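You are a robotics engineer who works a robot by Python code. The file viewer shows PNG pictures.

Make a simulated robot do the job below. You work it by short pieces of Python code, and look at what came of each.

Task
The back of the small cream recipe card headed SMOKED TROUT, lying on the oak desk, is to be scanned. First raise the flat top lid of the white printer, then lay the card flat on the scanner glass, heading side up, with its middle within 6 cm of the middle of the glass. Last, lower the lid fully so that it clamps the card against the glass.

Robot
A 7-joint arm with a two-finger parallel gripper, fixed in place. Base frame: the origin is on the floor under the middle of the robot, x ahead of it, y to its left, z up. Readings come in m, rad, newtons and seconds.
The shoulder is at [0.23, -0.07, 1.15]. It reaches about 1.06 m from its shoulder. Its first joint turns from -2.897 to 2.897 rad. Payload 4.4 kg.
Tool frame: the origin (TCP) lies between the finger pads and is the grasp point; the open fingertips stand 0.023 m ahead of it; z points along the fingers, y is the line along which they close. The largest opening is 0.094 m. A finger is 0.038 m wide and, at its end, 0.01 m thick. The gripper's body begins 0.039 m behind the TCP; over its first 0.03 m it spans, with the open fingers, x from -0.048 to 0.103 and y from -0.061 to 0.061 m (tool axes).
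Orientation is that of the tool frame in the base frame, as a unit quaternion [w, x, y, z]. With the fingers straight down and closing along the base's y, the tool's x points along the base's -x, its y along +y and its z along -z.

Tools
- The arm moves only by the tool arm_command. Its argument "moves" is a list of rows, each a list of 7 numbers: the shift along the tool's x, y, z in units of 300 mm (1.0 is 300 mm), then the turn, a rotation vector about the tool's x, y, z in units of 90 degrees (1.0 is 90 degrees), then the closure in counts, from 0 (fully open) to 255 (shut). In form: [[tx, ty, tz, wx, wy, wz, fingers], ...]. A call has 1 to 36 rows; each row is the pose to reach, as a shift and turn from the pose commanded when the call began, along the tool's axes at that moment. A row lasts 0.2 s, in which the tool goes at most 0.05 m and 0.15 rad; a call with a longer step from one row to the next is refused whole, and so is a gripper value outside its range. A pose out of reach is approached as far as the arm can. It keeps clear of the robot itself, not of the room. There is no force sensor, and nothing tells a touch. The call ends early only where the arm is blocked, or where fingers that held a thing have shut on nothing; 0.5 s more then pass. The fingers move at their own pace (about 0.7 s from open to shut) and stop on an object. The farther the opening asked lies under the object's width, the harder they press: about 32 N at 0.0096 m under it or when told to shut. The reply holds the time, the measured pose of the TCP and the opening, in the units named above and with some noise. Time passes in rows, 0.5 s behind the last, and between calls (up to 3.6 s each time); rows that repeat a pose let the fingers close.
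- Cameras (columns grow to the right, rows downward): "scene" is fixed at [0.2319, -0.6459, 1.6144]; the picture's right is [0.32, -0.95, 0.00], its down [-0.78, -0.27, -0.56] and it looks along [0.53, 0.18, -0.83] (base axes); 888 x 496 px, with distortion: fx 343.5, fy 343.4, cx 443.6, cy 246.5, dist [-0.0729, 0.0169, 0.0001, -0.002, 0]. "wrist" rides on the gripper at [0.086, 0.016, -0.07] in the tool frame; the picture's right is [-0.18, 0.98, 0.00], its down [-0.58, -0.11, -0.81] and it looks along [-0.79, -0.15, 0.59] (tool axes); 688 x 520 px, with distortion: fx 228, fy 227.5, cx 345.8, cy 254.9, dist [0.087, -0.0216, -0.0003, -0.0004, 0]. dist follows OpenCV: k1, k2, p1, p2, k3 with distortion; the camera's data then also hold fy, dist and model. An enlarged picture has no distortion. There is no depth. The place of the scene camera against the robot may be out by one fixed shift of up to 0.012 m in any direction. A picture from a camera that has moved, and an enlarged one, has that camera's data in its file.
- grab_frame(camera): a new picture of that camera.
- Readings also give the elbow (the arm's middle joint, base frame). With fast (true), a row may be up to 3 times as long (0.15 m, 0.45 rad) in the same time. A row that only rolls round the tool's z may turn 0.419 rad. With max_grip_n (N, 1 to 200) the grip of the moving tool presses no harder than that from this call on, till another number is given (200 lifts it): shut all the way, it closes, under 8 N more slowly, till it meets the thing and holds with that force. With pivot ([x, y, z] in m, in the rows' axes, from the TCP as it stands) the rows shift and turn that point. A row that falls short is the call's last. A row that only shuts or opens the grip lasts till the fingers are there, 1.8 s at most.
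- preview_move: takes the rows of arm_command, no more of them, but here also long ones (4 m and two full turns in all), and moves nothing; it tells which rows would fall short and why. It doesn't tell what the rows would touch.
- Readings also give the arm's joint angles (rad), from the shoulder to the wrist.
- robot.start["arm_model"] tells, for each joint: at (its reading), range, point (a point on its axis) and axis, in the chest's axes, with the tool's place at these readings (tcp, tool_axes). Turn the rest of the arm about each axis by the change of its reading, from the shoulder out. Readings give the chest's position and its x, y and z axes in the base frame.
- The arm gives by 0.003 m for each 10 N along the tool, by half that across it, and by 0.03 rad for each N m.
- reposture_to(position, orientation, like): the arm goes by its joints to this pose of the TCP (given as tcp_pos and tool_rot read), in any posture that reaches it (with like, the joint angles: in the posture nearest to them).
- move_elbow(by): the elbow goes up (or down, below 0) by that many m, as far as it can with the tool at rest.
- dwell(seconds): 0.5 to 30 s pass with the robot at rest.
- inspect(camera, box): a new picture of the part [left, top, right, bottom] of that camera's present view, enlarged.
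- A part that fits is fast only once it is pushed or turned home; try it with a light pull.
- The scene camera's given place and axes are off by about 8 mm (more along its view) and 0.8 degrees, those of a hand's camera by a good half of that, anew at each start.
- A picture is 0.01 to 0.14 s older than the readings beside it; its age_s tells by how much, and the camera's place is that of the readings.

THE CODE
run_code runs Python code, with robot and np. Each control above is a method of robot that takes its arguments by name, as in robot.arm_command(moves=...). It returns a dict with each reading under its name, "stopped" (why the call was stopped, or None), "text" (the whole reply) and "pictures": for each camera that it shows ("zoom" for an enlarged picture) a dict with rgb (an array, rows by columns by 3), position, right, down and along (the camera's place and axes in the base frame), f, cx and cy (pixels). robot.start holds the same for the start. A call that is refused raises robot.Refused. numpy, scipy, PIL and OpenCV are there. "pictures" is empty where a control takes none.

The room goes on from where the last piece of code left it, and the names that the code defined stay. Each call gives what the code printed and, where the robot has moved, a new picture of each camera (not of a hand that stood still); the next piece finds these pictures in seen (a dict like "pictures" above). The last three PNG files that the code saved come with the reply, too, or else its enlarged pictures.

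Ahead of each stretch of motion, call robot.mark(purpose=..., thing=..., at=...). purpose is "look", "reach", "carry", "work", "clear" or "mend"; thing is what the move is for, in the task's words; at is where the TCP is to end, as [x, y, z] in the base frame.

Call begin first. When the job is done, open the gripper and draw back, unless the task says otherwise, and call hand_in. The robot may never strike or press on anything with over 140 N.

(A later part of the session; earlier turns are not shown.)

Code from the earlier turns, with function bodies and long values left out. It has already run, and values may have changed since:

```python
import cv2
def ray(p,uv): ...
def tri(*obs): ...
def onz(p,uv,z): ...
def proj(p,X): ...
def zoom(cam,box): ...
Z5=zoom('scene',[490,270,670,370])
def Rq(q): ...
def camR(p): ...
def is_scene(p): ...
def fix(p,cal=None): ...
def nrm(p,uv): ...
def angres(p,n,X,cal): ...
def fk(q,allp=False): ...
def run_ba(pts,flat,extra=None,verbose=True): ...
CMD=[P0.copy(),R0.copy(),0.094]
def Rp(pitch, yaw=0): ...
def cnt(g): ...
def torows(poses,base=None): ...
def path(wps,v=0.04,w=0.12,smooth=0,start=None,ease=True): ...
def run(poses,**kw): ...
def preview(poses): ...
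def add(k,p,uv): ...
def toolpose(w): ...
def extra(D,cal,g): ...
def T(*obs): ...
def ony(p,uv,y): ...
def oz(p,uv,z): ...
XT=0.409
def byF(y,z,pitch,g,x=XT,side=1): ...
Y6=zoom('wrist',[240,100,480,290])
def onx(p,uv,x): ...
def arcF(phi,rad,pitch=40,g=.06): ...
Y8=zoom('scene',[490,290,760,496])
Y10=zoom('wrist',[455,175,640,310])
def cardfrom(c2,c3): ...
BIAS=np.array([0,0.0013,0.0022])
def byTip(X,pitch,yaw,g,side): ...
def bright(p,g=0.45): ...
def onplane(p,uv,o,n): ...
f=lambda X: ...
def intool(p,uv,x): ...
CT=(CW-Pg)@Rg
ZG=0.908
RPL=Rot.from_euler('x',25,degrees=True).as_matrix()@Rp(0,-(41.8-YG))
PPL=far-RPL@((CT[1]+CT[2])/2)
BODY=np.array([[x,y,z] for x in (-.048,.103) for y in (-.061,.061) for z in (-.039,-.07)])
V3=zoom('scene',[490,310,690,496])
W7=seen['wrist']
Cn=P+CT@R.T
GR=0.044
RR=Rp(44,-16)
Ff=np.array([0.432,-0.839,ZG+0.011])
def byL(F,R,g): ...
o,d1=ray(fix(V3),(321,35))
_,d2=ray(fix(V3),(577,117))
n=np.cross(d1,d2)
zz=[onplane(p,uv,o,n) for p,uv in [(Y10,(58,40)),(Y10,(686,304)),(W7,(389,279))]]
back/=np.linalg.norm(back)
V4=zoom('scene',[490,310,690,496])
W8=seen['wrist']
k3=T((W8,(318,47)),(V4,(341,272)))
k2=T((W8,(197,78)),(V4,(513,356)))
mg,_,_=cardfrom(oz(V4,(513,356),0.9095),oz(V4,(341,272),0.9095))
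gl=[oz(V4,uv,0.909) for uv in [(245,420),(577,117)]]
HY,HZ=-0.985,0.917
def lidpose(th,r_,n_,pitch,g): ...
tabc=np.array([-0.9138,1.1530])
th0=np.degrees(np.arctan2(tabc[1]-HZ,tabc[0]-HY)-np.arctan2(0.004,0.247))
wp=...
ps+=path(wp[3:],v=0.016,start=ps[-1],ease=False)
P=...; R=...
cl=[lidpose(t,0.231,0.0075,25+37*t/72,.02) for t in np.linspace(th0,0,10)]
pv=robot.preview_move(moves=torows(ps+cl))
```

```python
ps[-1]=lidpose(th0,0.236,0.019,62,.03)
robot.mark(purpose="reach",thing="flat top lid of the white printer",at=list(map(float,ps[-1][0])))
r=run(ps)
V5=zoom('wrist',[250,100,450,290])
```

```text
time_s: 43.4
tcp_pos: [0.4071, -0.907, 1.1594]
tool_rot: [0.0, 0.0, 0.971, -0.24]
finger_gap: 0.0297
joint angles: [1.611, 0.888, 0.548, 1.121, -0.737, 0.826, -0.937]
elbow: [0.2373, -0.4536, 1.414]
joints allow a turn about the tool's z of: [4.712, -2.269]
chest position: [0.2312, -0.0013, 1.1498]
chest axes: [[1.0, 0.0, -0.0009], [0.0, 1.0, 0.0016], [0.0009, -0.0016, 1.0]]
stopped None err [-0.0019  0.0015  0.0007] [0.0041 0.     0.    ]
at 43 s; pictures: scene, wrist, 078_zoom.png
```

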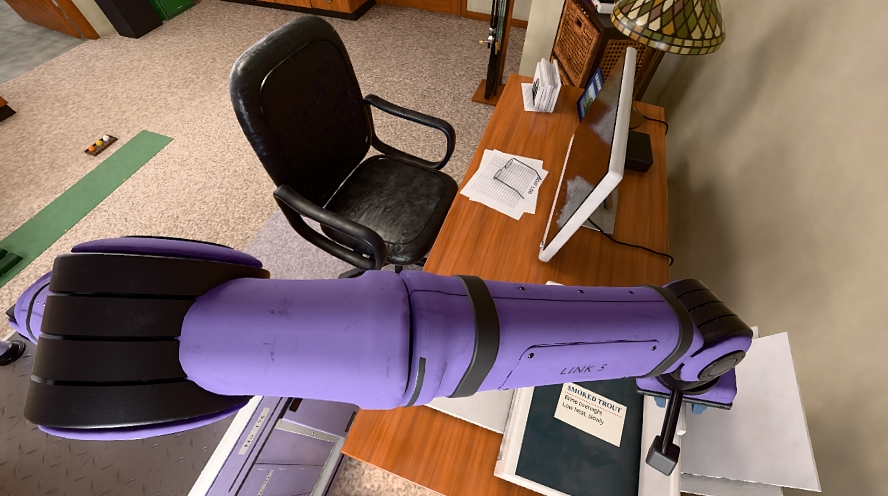

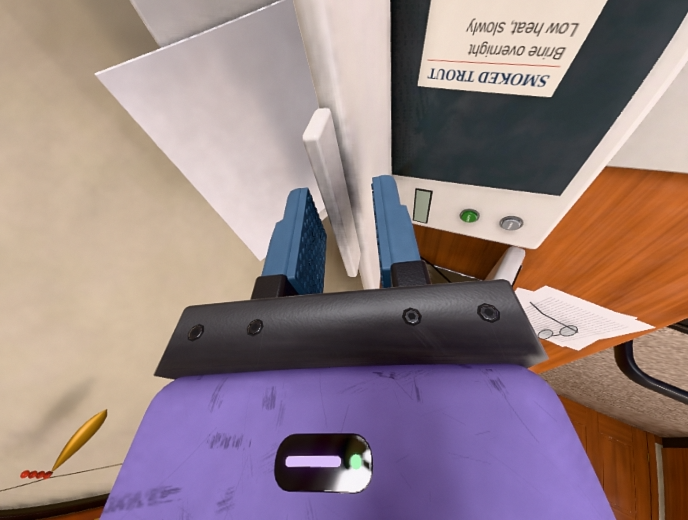

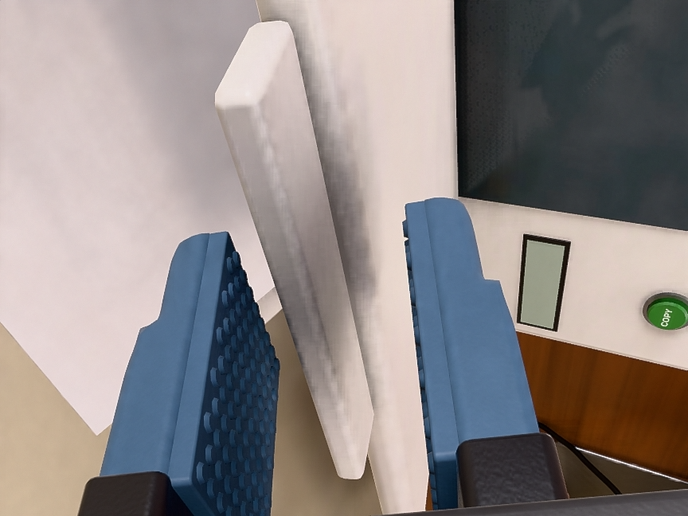

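```python
print(onx(V5,(250,107),0.3605),onx(V5,(217,104),0.3605))
def closepose(th,g=.022):
    pitch=25+37*max(th,0)/72.3;r_=0.231+0.005*max(th,0)/72.3
    n_=0.0075+max(0,(0.2475-r_)*np.tan(np.radians(th-pitch)))
    return lidpose(th,r_,n_,pitch,g)
ths=[72.3,70,66,61,55.5,50,44.5,39,33.5,28,22.5,17.5,13,9,6,3.6,1.8,0.7]
ps=[closepose(t) for t in ths]
robot.mark(purpose="work",thing="flat top lid of the white printer",at=list(map(float,closepose(0)[0])))
r=run(ps)
V6=zoom('wrist',[250,80,450,290])
P,R=toolpose(V6);print('U',P+R@np.array([0,-r['finger_gap']/2,.023]),'F',P+R@np.array([0,r['finger_gap']/2,.023]))
```

```text
[ 0.3605 -0.9156  1.1529] [ 0.3605 -0.9208  1.153 ]
time_s: 47.6
tcp_pos: [0.4068, -0.7275, 0.926]
tool_rot: [0.002, 0.001, 0.846, -0.534]
finger_gap: 0.0219
joint angles: [1.48, 0.953, 0.304, 2.004, -2.733, 1.011, 1.234]
elbow: [0.2808, -0.4721, 1.3854]
joints allow a turn about the tool's z of: [2.618, -4.887]
chest position: [0.2312, -0.001, 1.1498]
chest axes: [[1.0, 0.0, -0.0009], [0.0, 1.0, 0.0013], [0.0009, -0.0013, 1.0]]
stopped None err [-0.0022  0.0024  0.001 ] [ 0.0021 -0.0044  0.0004]
U [ 0.4078 -0.7531  0.9269] F [ 0.4079 -0.7436  0.9071]
at 48 s; pictures: scene, wrist, 081_zoom.png
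```

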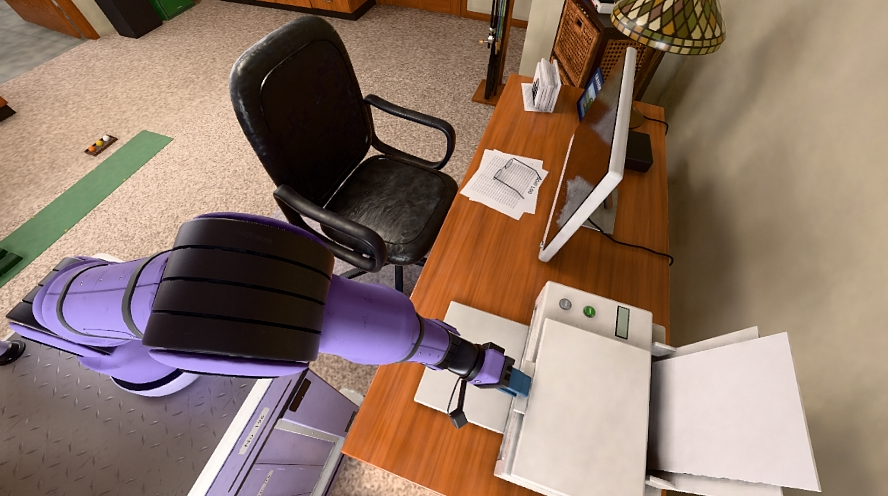

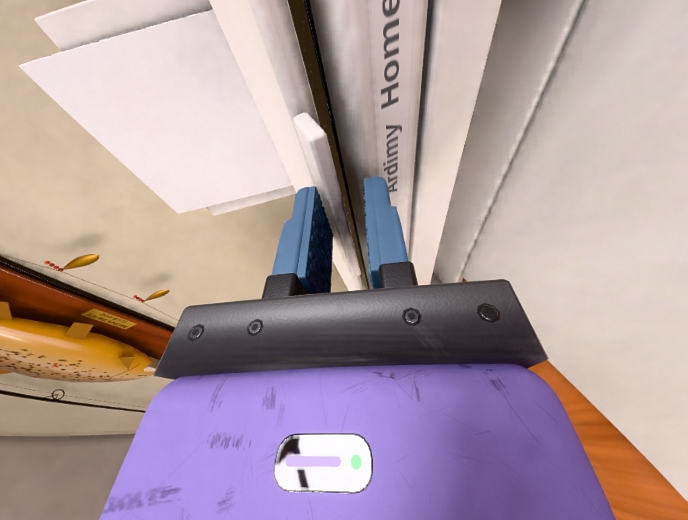

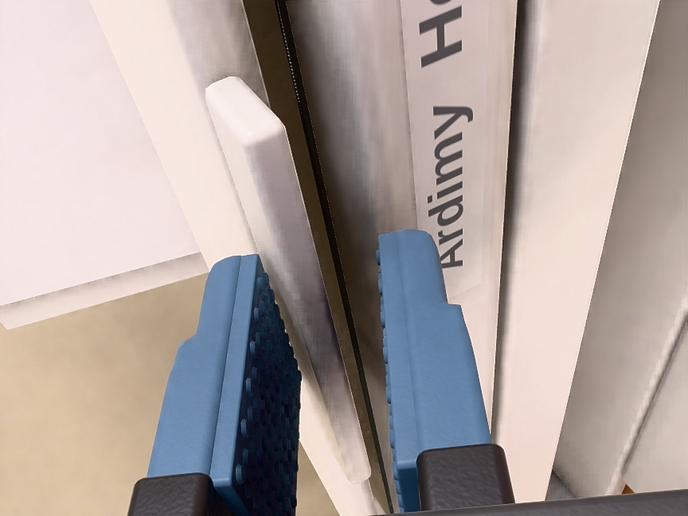

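```python
print('now',[onx(V6,uv,0.3605) for uv in [(206,91),(237,76),(286,126),(247,148)]])
print('start',[onx(Y6,uv,0.3605) for uv in [(308,30),(345,3),(450,35),(422,68)]])
V7=zoom('wrist',[270,0,370,130])
V8=zoom('scene',[490,270,670,370])
```

```text
now [array([ 0.3605, -0.7571,  0.9262]), array([ 0.3605, -0.7579,  0.9205]), array([ 0.3605, -0.7367,  0.9207]), array([ 0.3605, -0.7354,  0.9271])]
start [array([ 0.3605, -0.7582,  0.9237]), array([ 0.3605, -0.7594,  0.9158]), array([ 0.3605, -0.7401,  0.916 ]), array([ 0.3605, -0.7376,  0.9235])]
at 48 s; pictures: 083_zoom.png, 084_zoom.png
```

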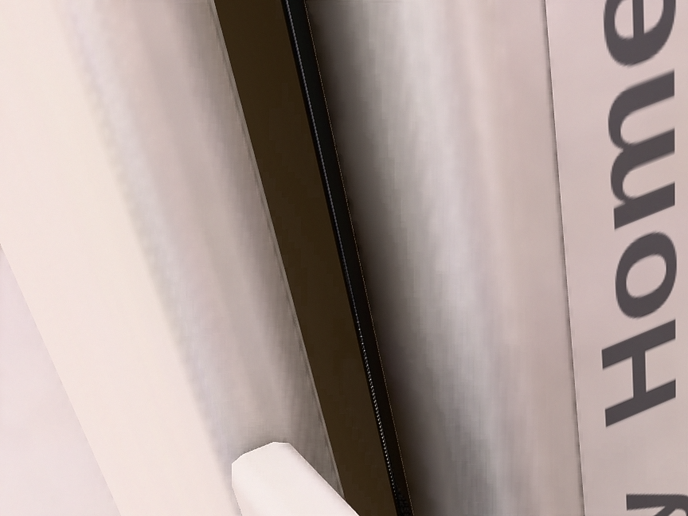

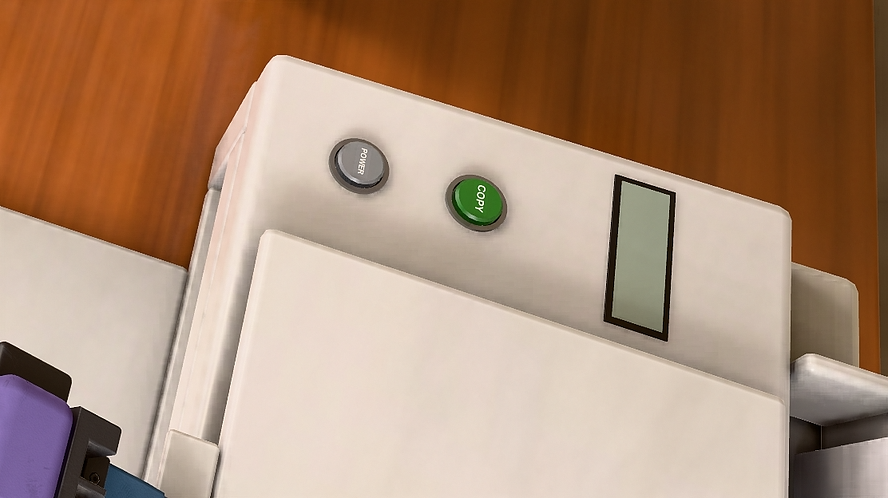

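```python
p=CMD[0]+[0,-0.0005,-0.0048]
robot.mark(purpose="work",thing="flat top lid of the white printer",at=list(map(float,p)))
r=run([(p+[0,0,0.002],CMD[1],.022),(p,CMD[1],.022)])
V9=zoom('wrist',[250,80,450,290])
P,R=toolpose(V9);print('U',P+R@np.array([0,-r['finger_gap']/2,.023]))
V10=zoom('wrist',[270,0,370,130])
V11=zoom('scene',[490,270,670,370])
```

```text
time_s: 48.1
tcp_pos: [0.4077, -0.7284, 0.9232]
tool_rot: [0.001, 0.001, 0.846, -0.534]
finger_gap: 0.0223
joint angles: [1.48, 0.96, 0.304, 2.0, -2.735, 1.016, 1.236]
elbow: [0.2784, -0.4713, 1.3861]
joints allow a turn about the tool's z of: [2.618, -4.887]
chest position: [0.2312, -0.0009, 1.1498]
chest axes: [[1.0, 0.0, -0.0009], [0.0, 1.0, 0.0012], [0.0009, -0.0012, 1.0]]
stopped None err [-0.0013  0.002   0.003 ] [ 0.0021 -0.0028 -0.0006]
U [ 0.408  -0.7528  0.9231]
at 48 s; pictures: scene, wrist, 086_zoom.png, 087_zoom.png, 088_zoom.png
```

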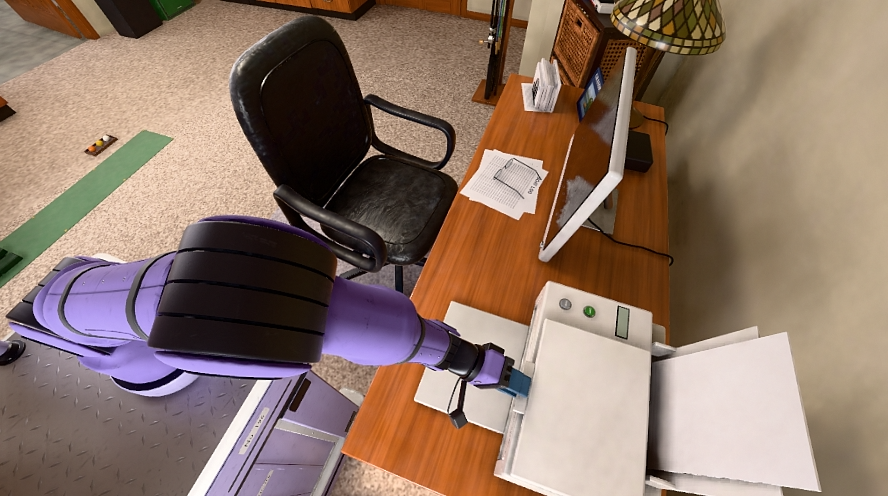

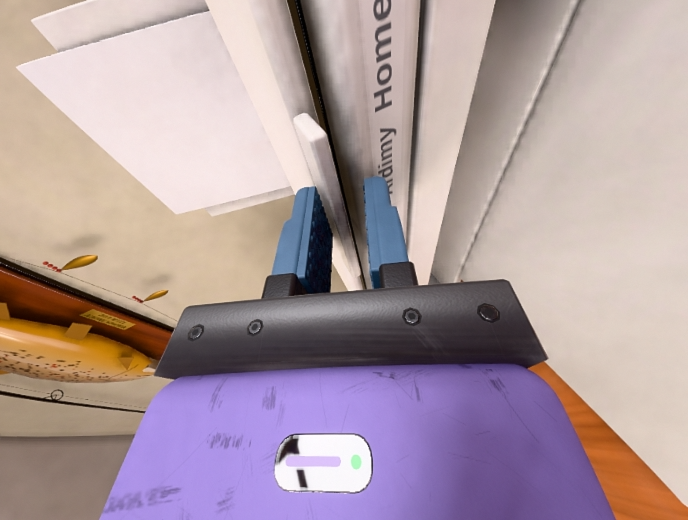

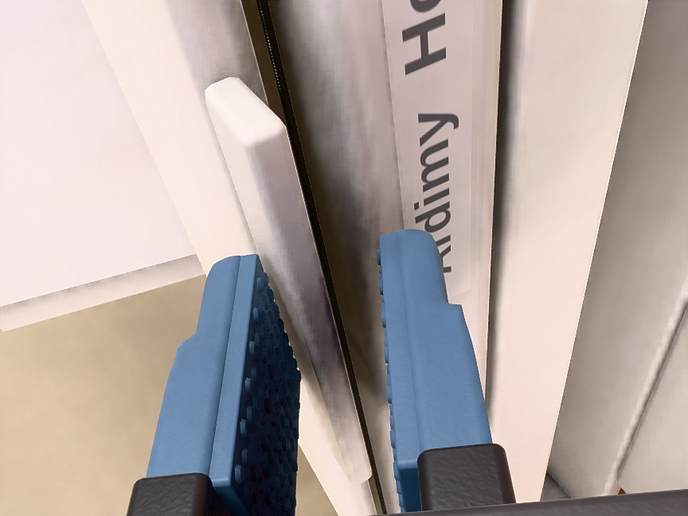

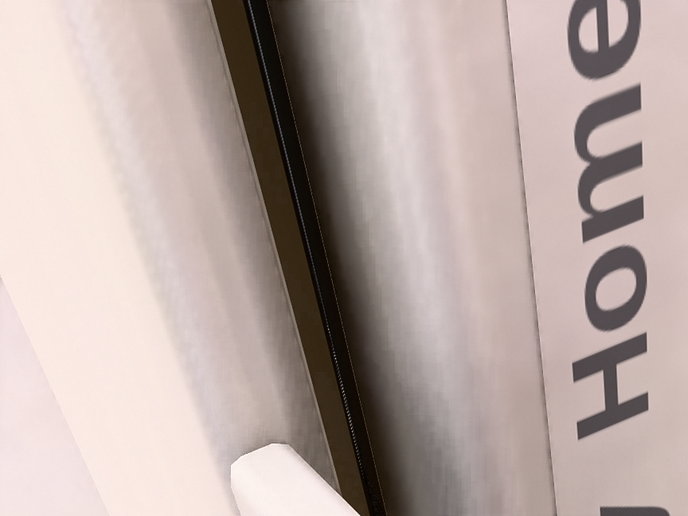

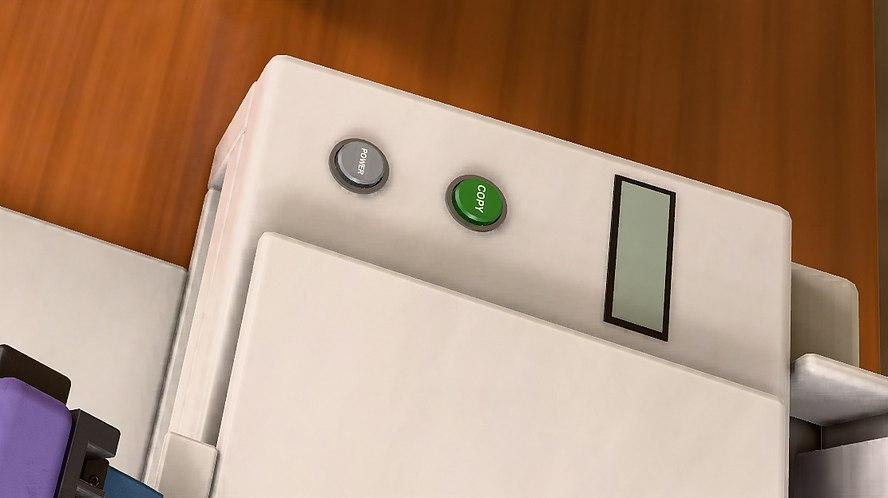

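```python
def shift(A,B,box=(245,215,420,300)):
    g=lambda p:cv2.GaussianBlur(cv2.cvtColor(p['rgb'],cv2.COLOR_RGB2GRAY).astype(np.float32),(0,0),1)[box[1]:box[3],box[0]:box[2]]
    hp=lambda a:a-cv2.GaussianBlur(a,(0,0),4)
    M=np.eye(2,3,dtype=np.float32)
    cc_,M=cv2.findTransformECC(hp(g(A)),hp(g(B)),M,cv2.MOTION_TRANSLATION,(3,200,1e-6))
    return M[:,2],cc_
X=np.array([0.561,-0.78,0.922]);pm=proj(fix(Z5),X+[0,0,.001])-proj(fix(Z5),X);print('px per mm',pm)
for B in (V8,V11):
    sft,c_=shift(Z5,B);print(sft,c_,'mm',sft@pm/(pm@pm))
print(ony(V10,(210,0),-0.7605),ony(V10,(245,0),-0.7705),ony(V10,(268,0),-0.7705))
print(ony(V7,(214,0),-0.7605),ony(V7,(282,0),-0.7705))
```

```text
px per mm [ 0.6255 -0.8105]
[ 1.6695 -2.0968] 0.9712062967704108 mm 2.6177782181584983
[ 0.0487 -0.0105] 0.9967028062656672 mm 0.03719700915046987
[ 0.3328 -0.7605  0.912 ] [ 0.3345 -0.7705  0.9066] [ 0.335  -0.7705  0.9047]
[ 0.3327 -0.7605  0.9157] [ 0.335  -0.7705  0.9075]
at 48 s; pictures: none, as the robot has not moved
```

```python
wp=[(CMD[0]+[0,0.045,0.016],CMD[1],.06),(np.array([0.41,-0.59,1.02]),Rp(32),.094)]
robot.mark(purpose="clear",thing="flat top lid of the white printer",at=[0.41,-0.59,1.02])
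r=run(path(wp,v=0.03,smooth=0.8))
V12=zoom('scene',[490,270,670,370]);V13=zoom('scene',[400,260,720,496])
sft,c_=shift(Z5,V12);print('lid edge above shut height, mm',sft@pm/(pm@pm))
```

```text
time_s: 50.2
tcp_pos: [0.4085, -0.586, 1.022]
tool_rot: [-0.001, -0.002, 0.875, -0.484]
finger_gap: 0.0937
joint angles: [1.45, 0.623, 0.379, 2.379, -2.546, 0.969, 1.241]
elbow: [0.2825, -0.3722, 1.5072]
joints allow a turn about the tool's z of: [3.316, -4.887]
chest position: [0.2312, -0.0008, 1.1498]
chest axes: [[1.0, 0.0, -0.001], [0.0, 1.0, 0.0011], [0.001, -0.0011, 1.0]]
stopped None err [-0.0015  0.004   0.002 ] [0.0018 0.0037 0.0025]
lid edge above shut height, mm 0.03962067862803035
at 50 s; pictures: scene, wrist, 091_zoom.png, 092_zoom.png
```

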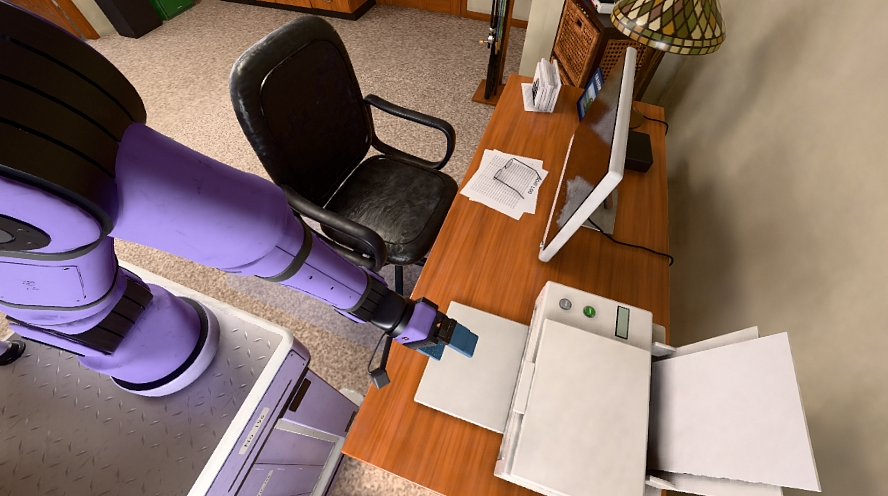

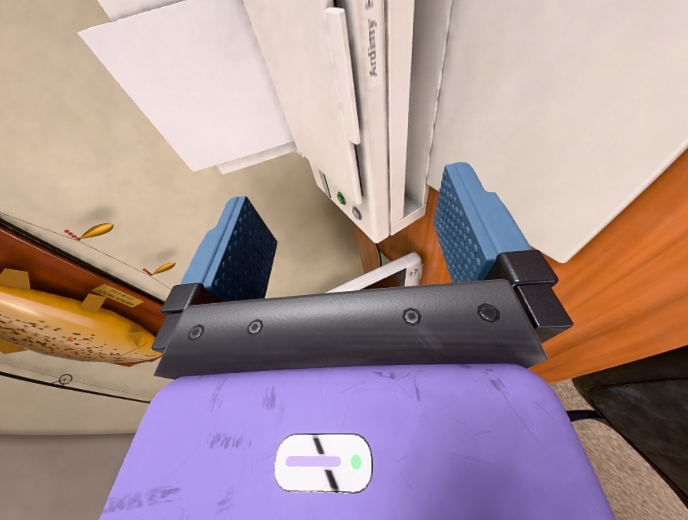

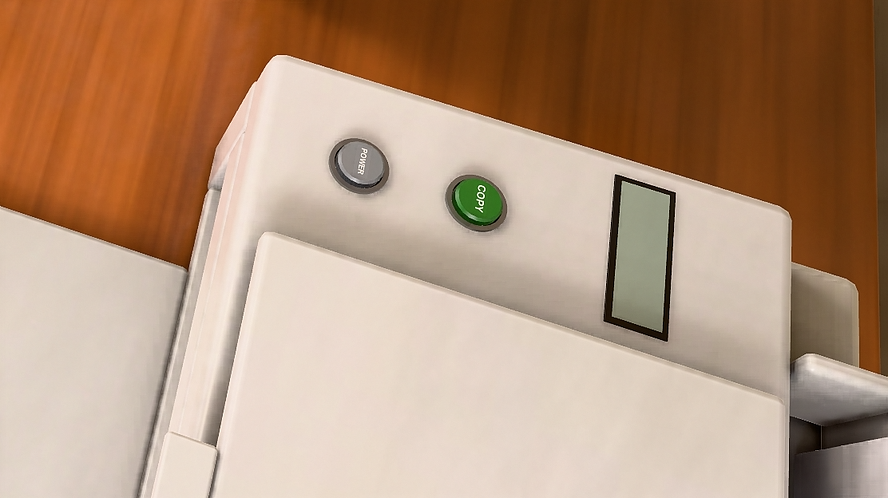

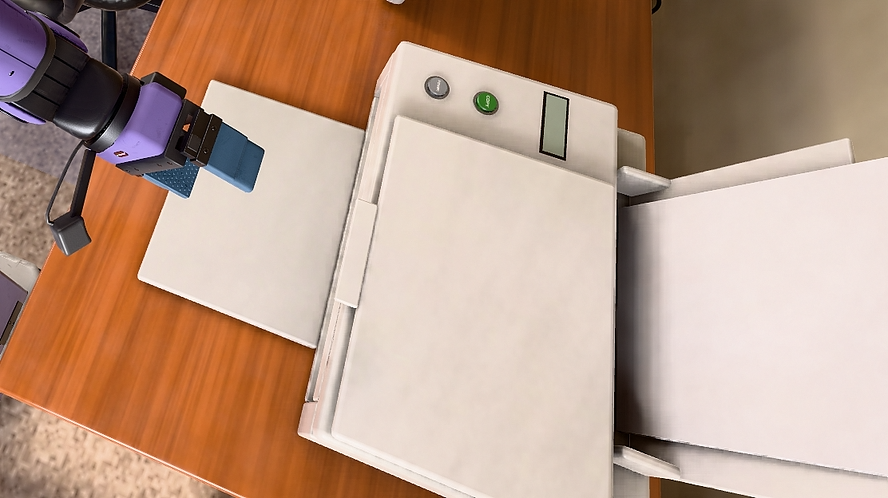

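Request:
hand_in()

```text
Handed in.
```

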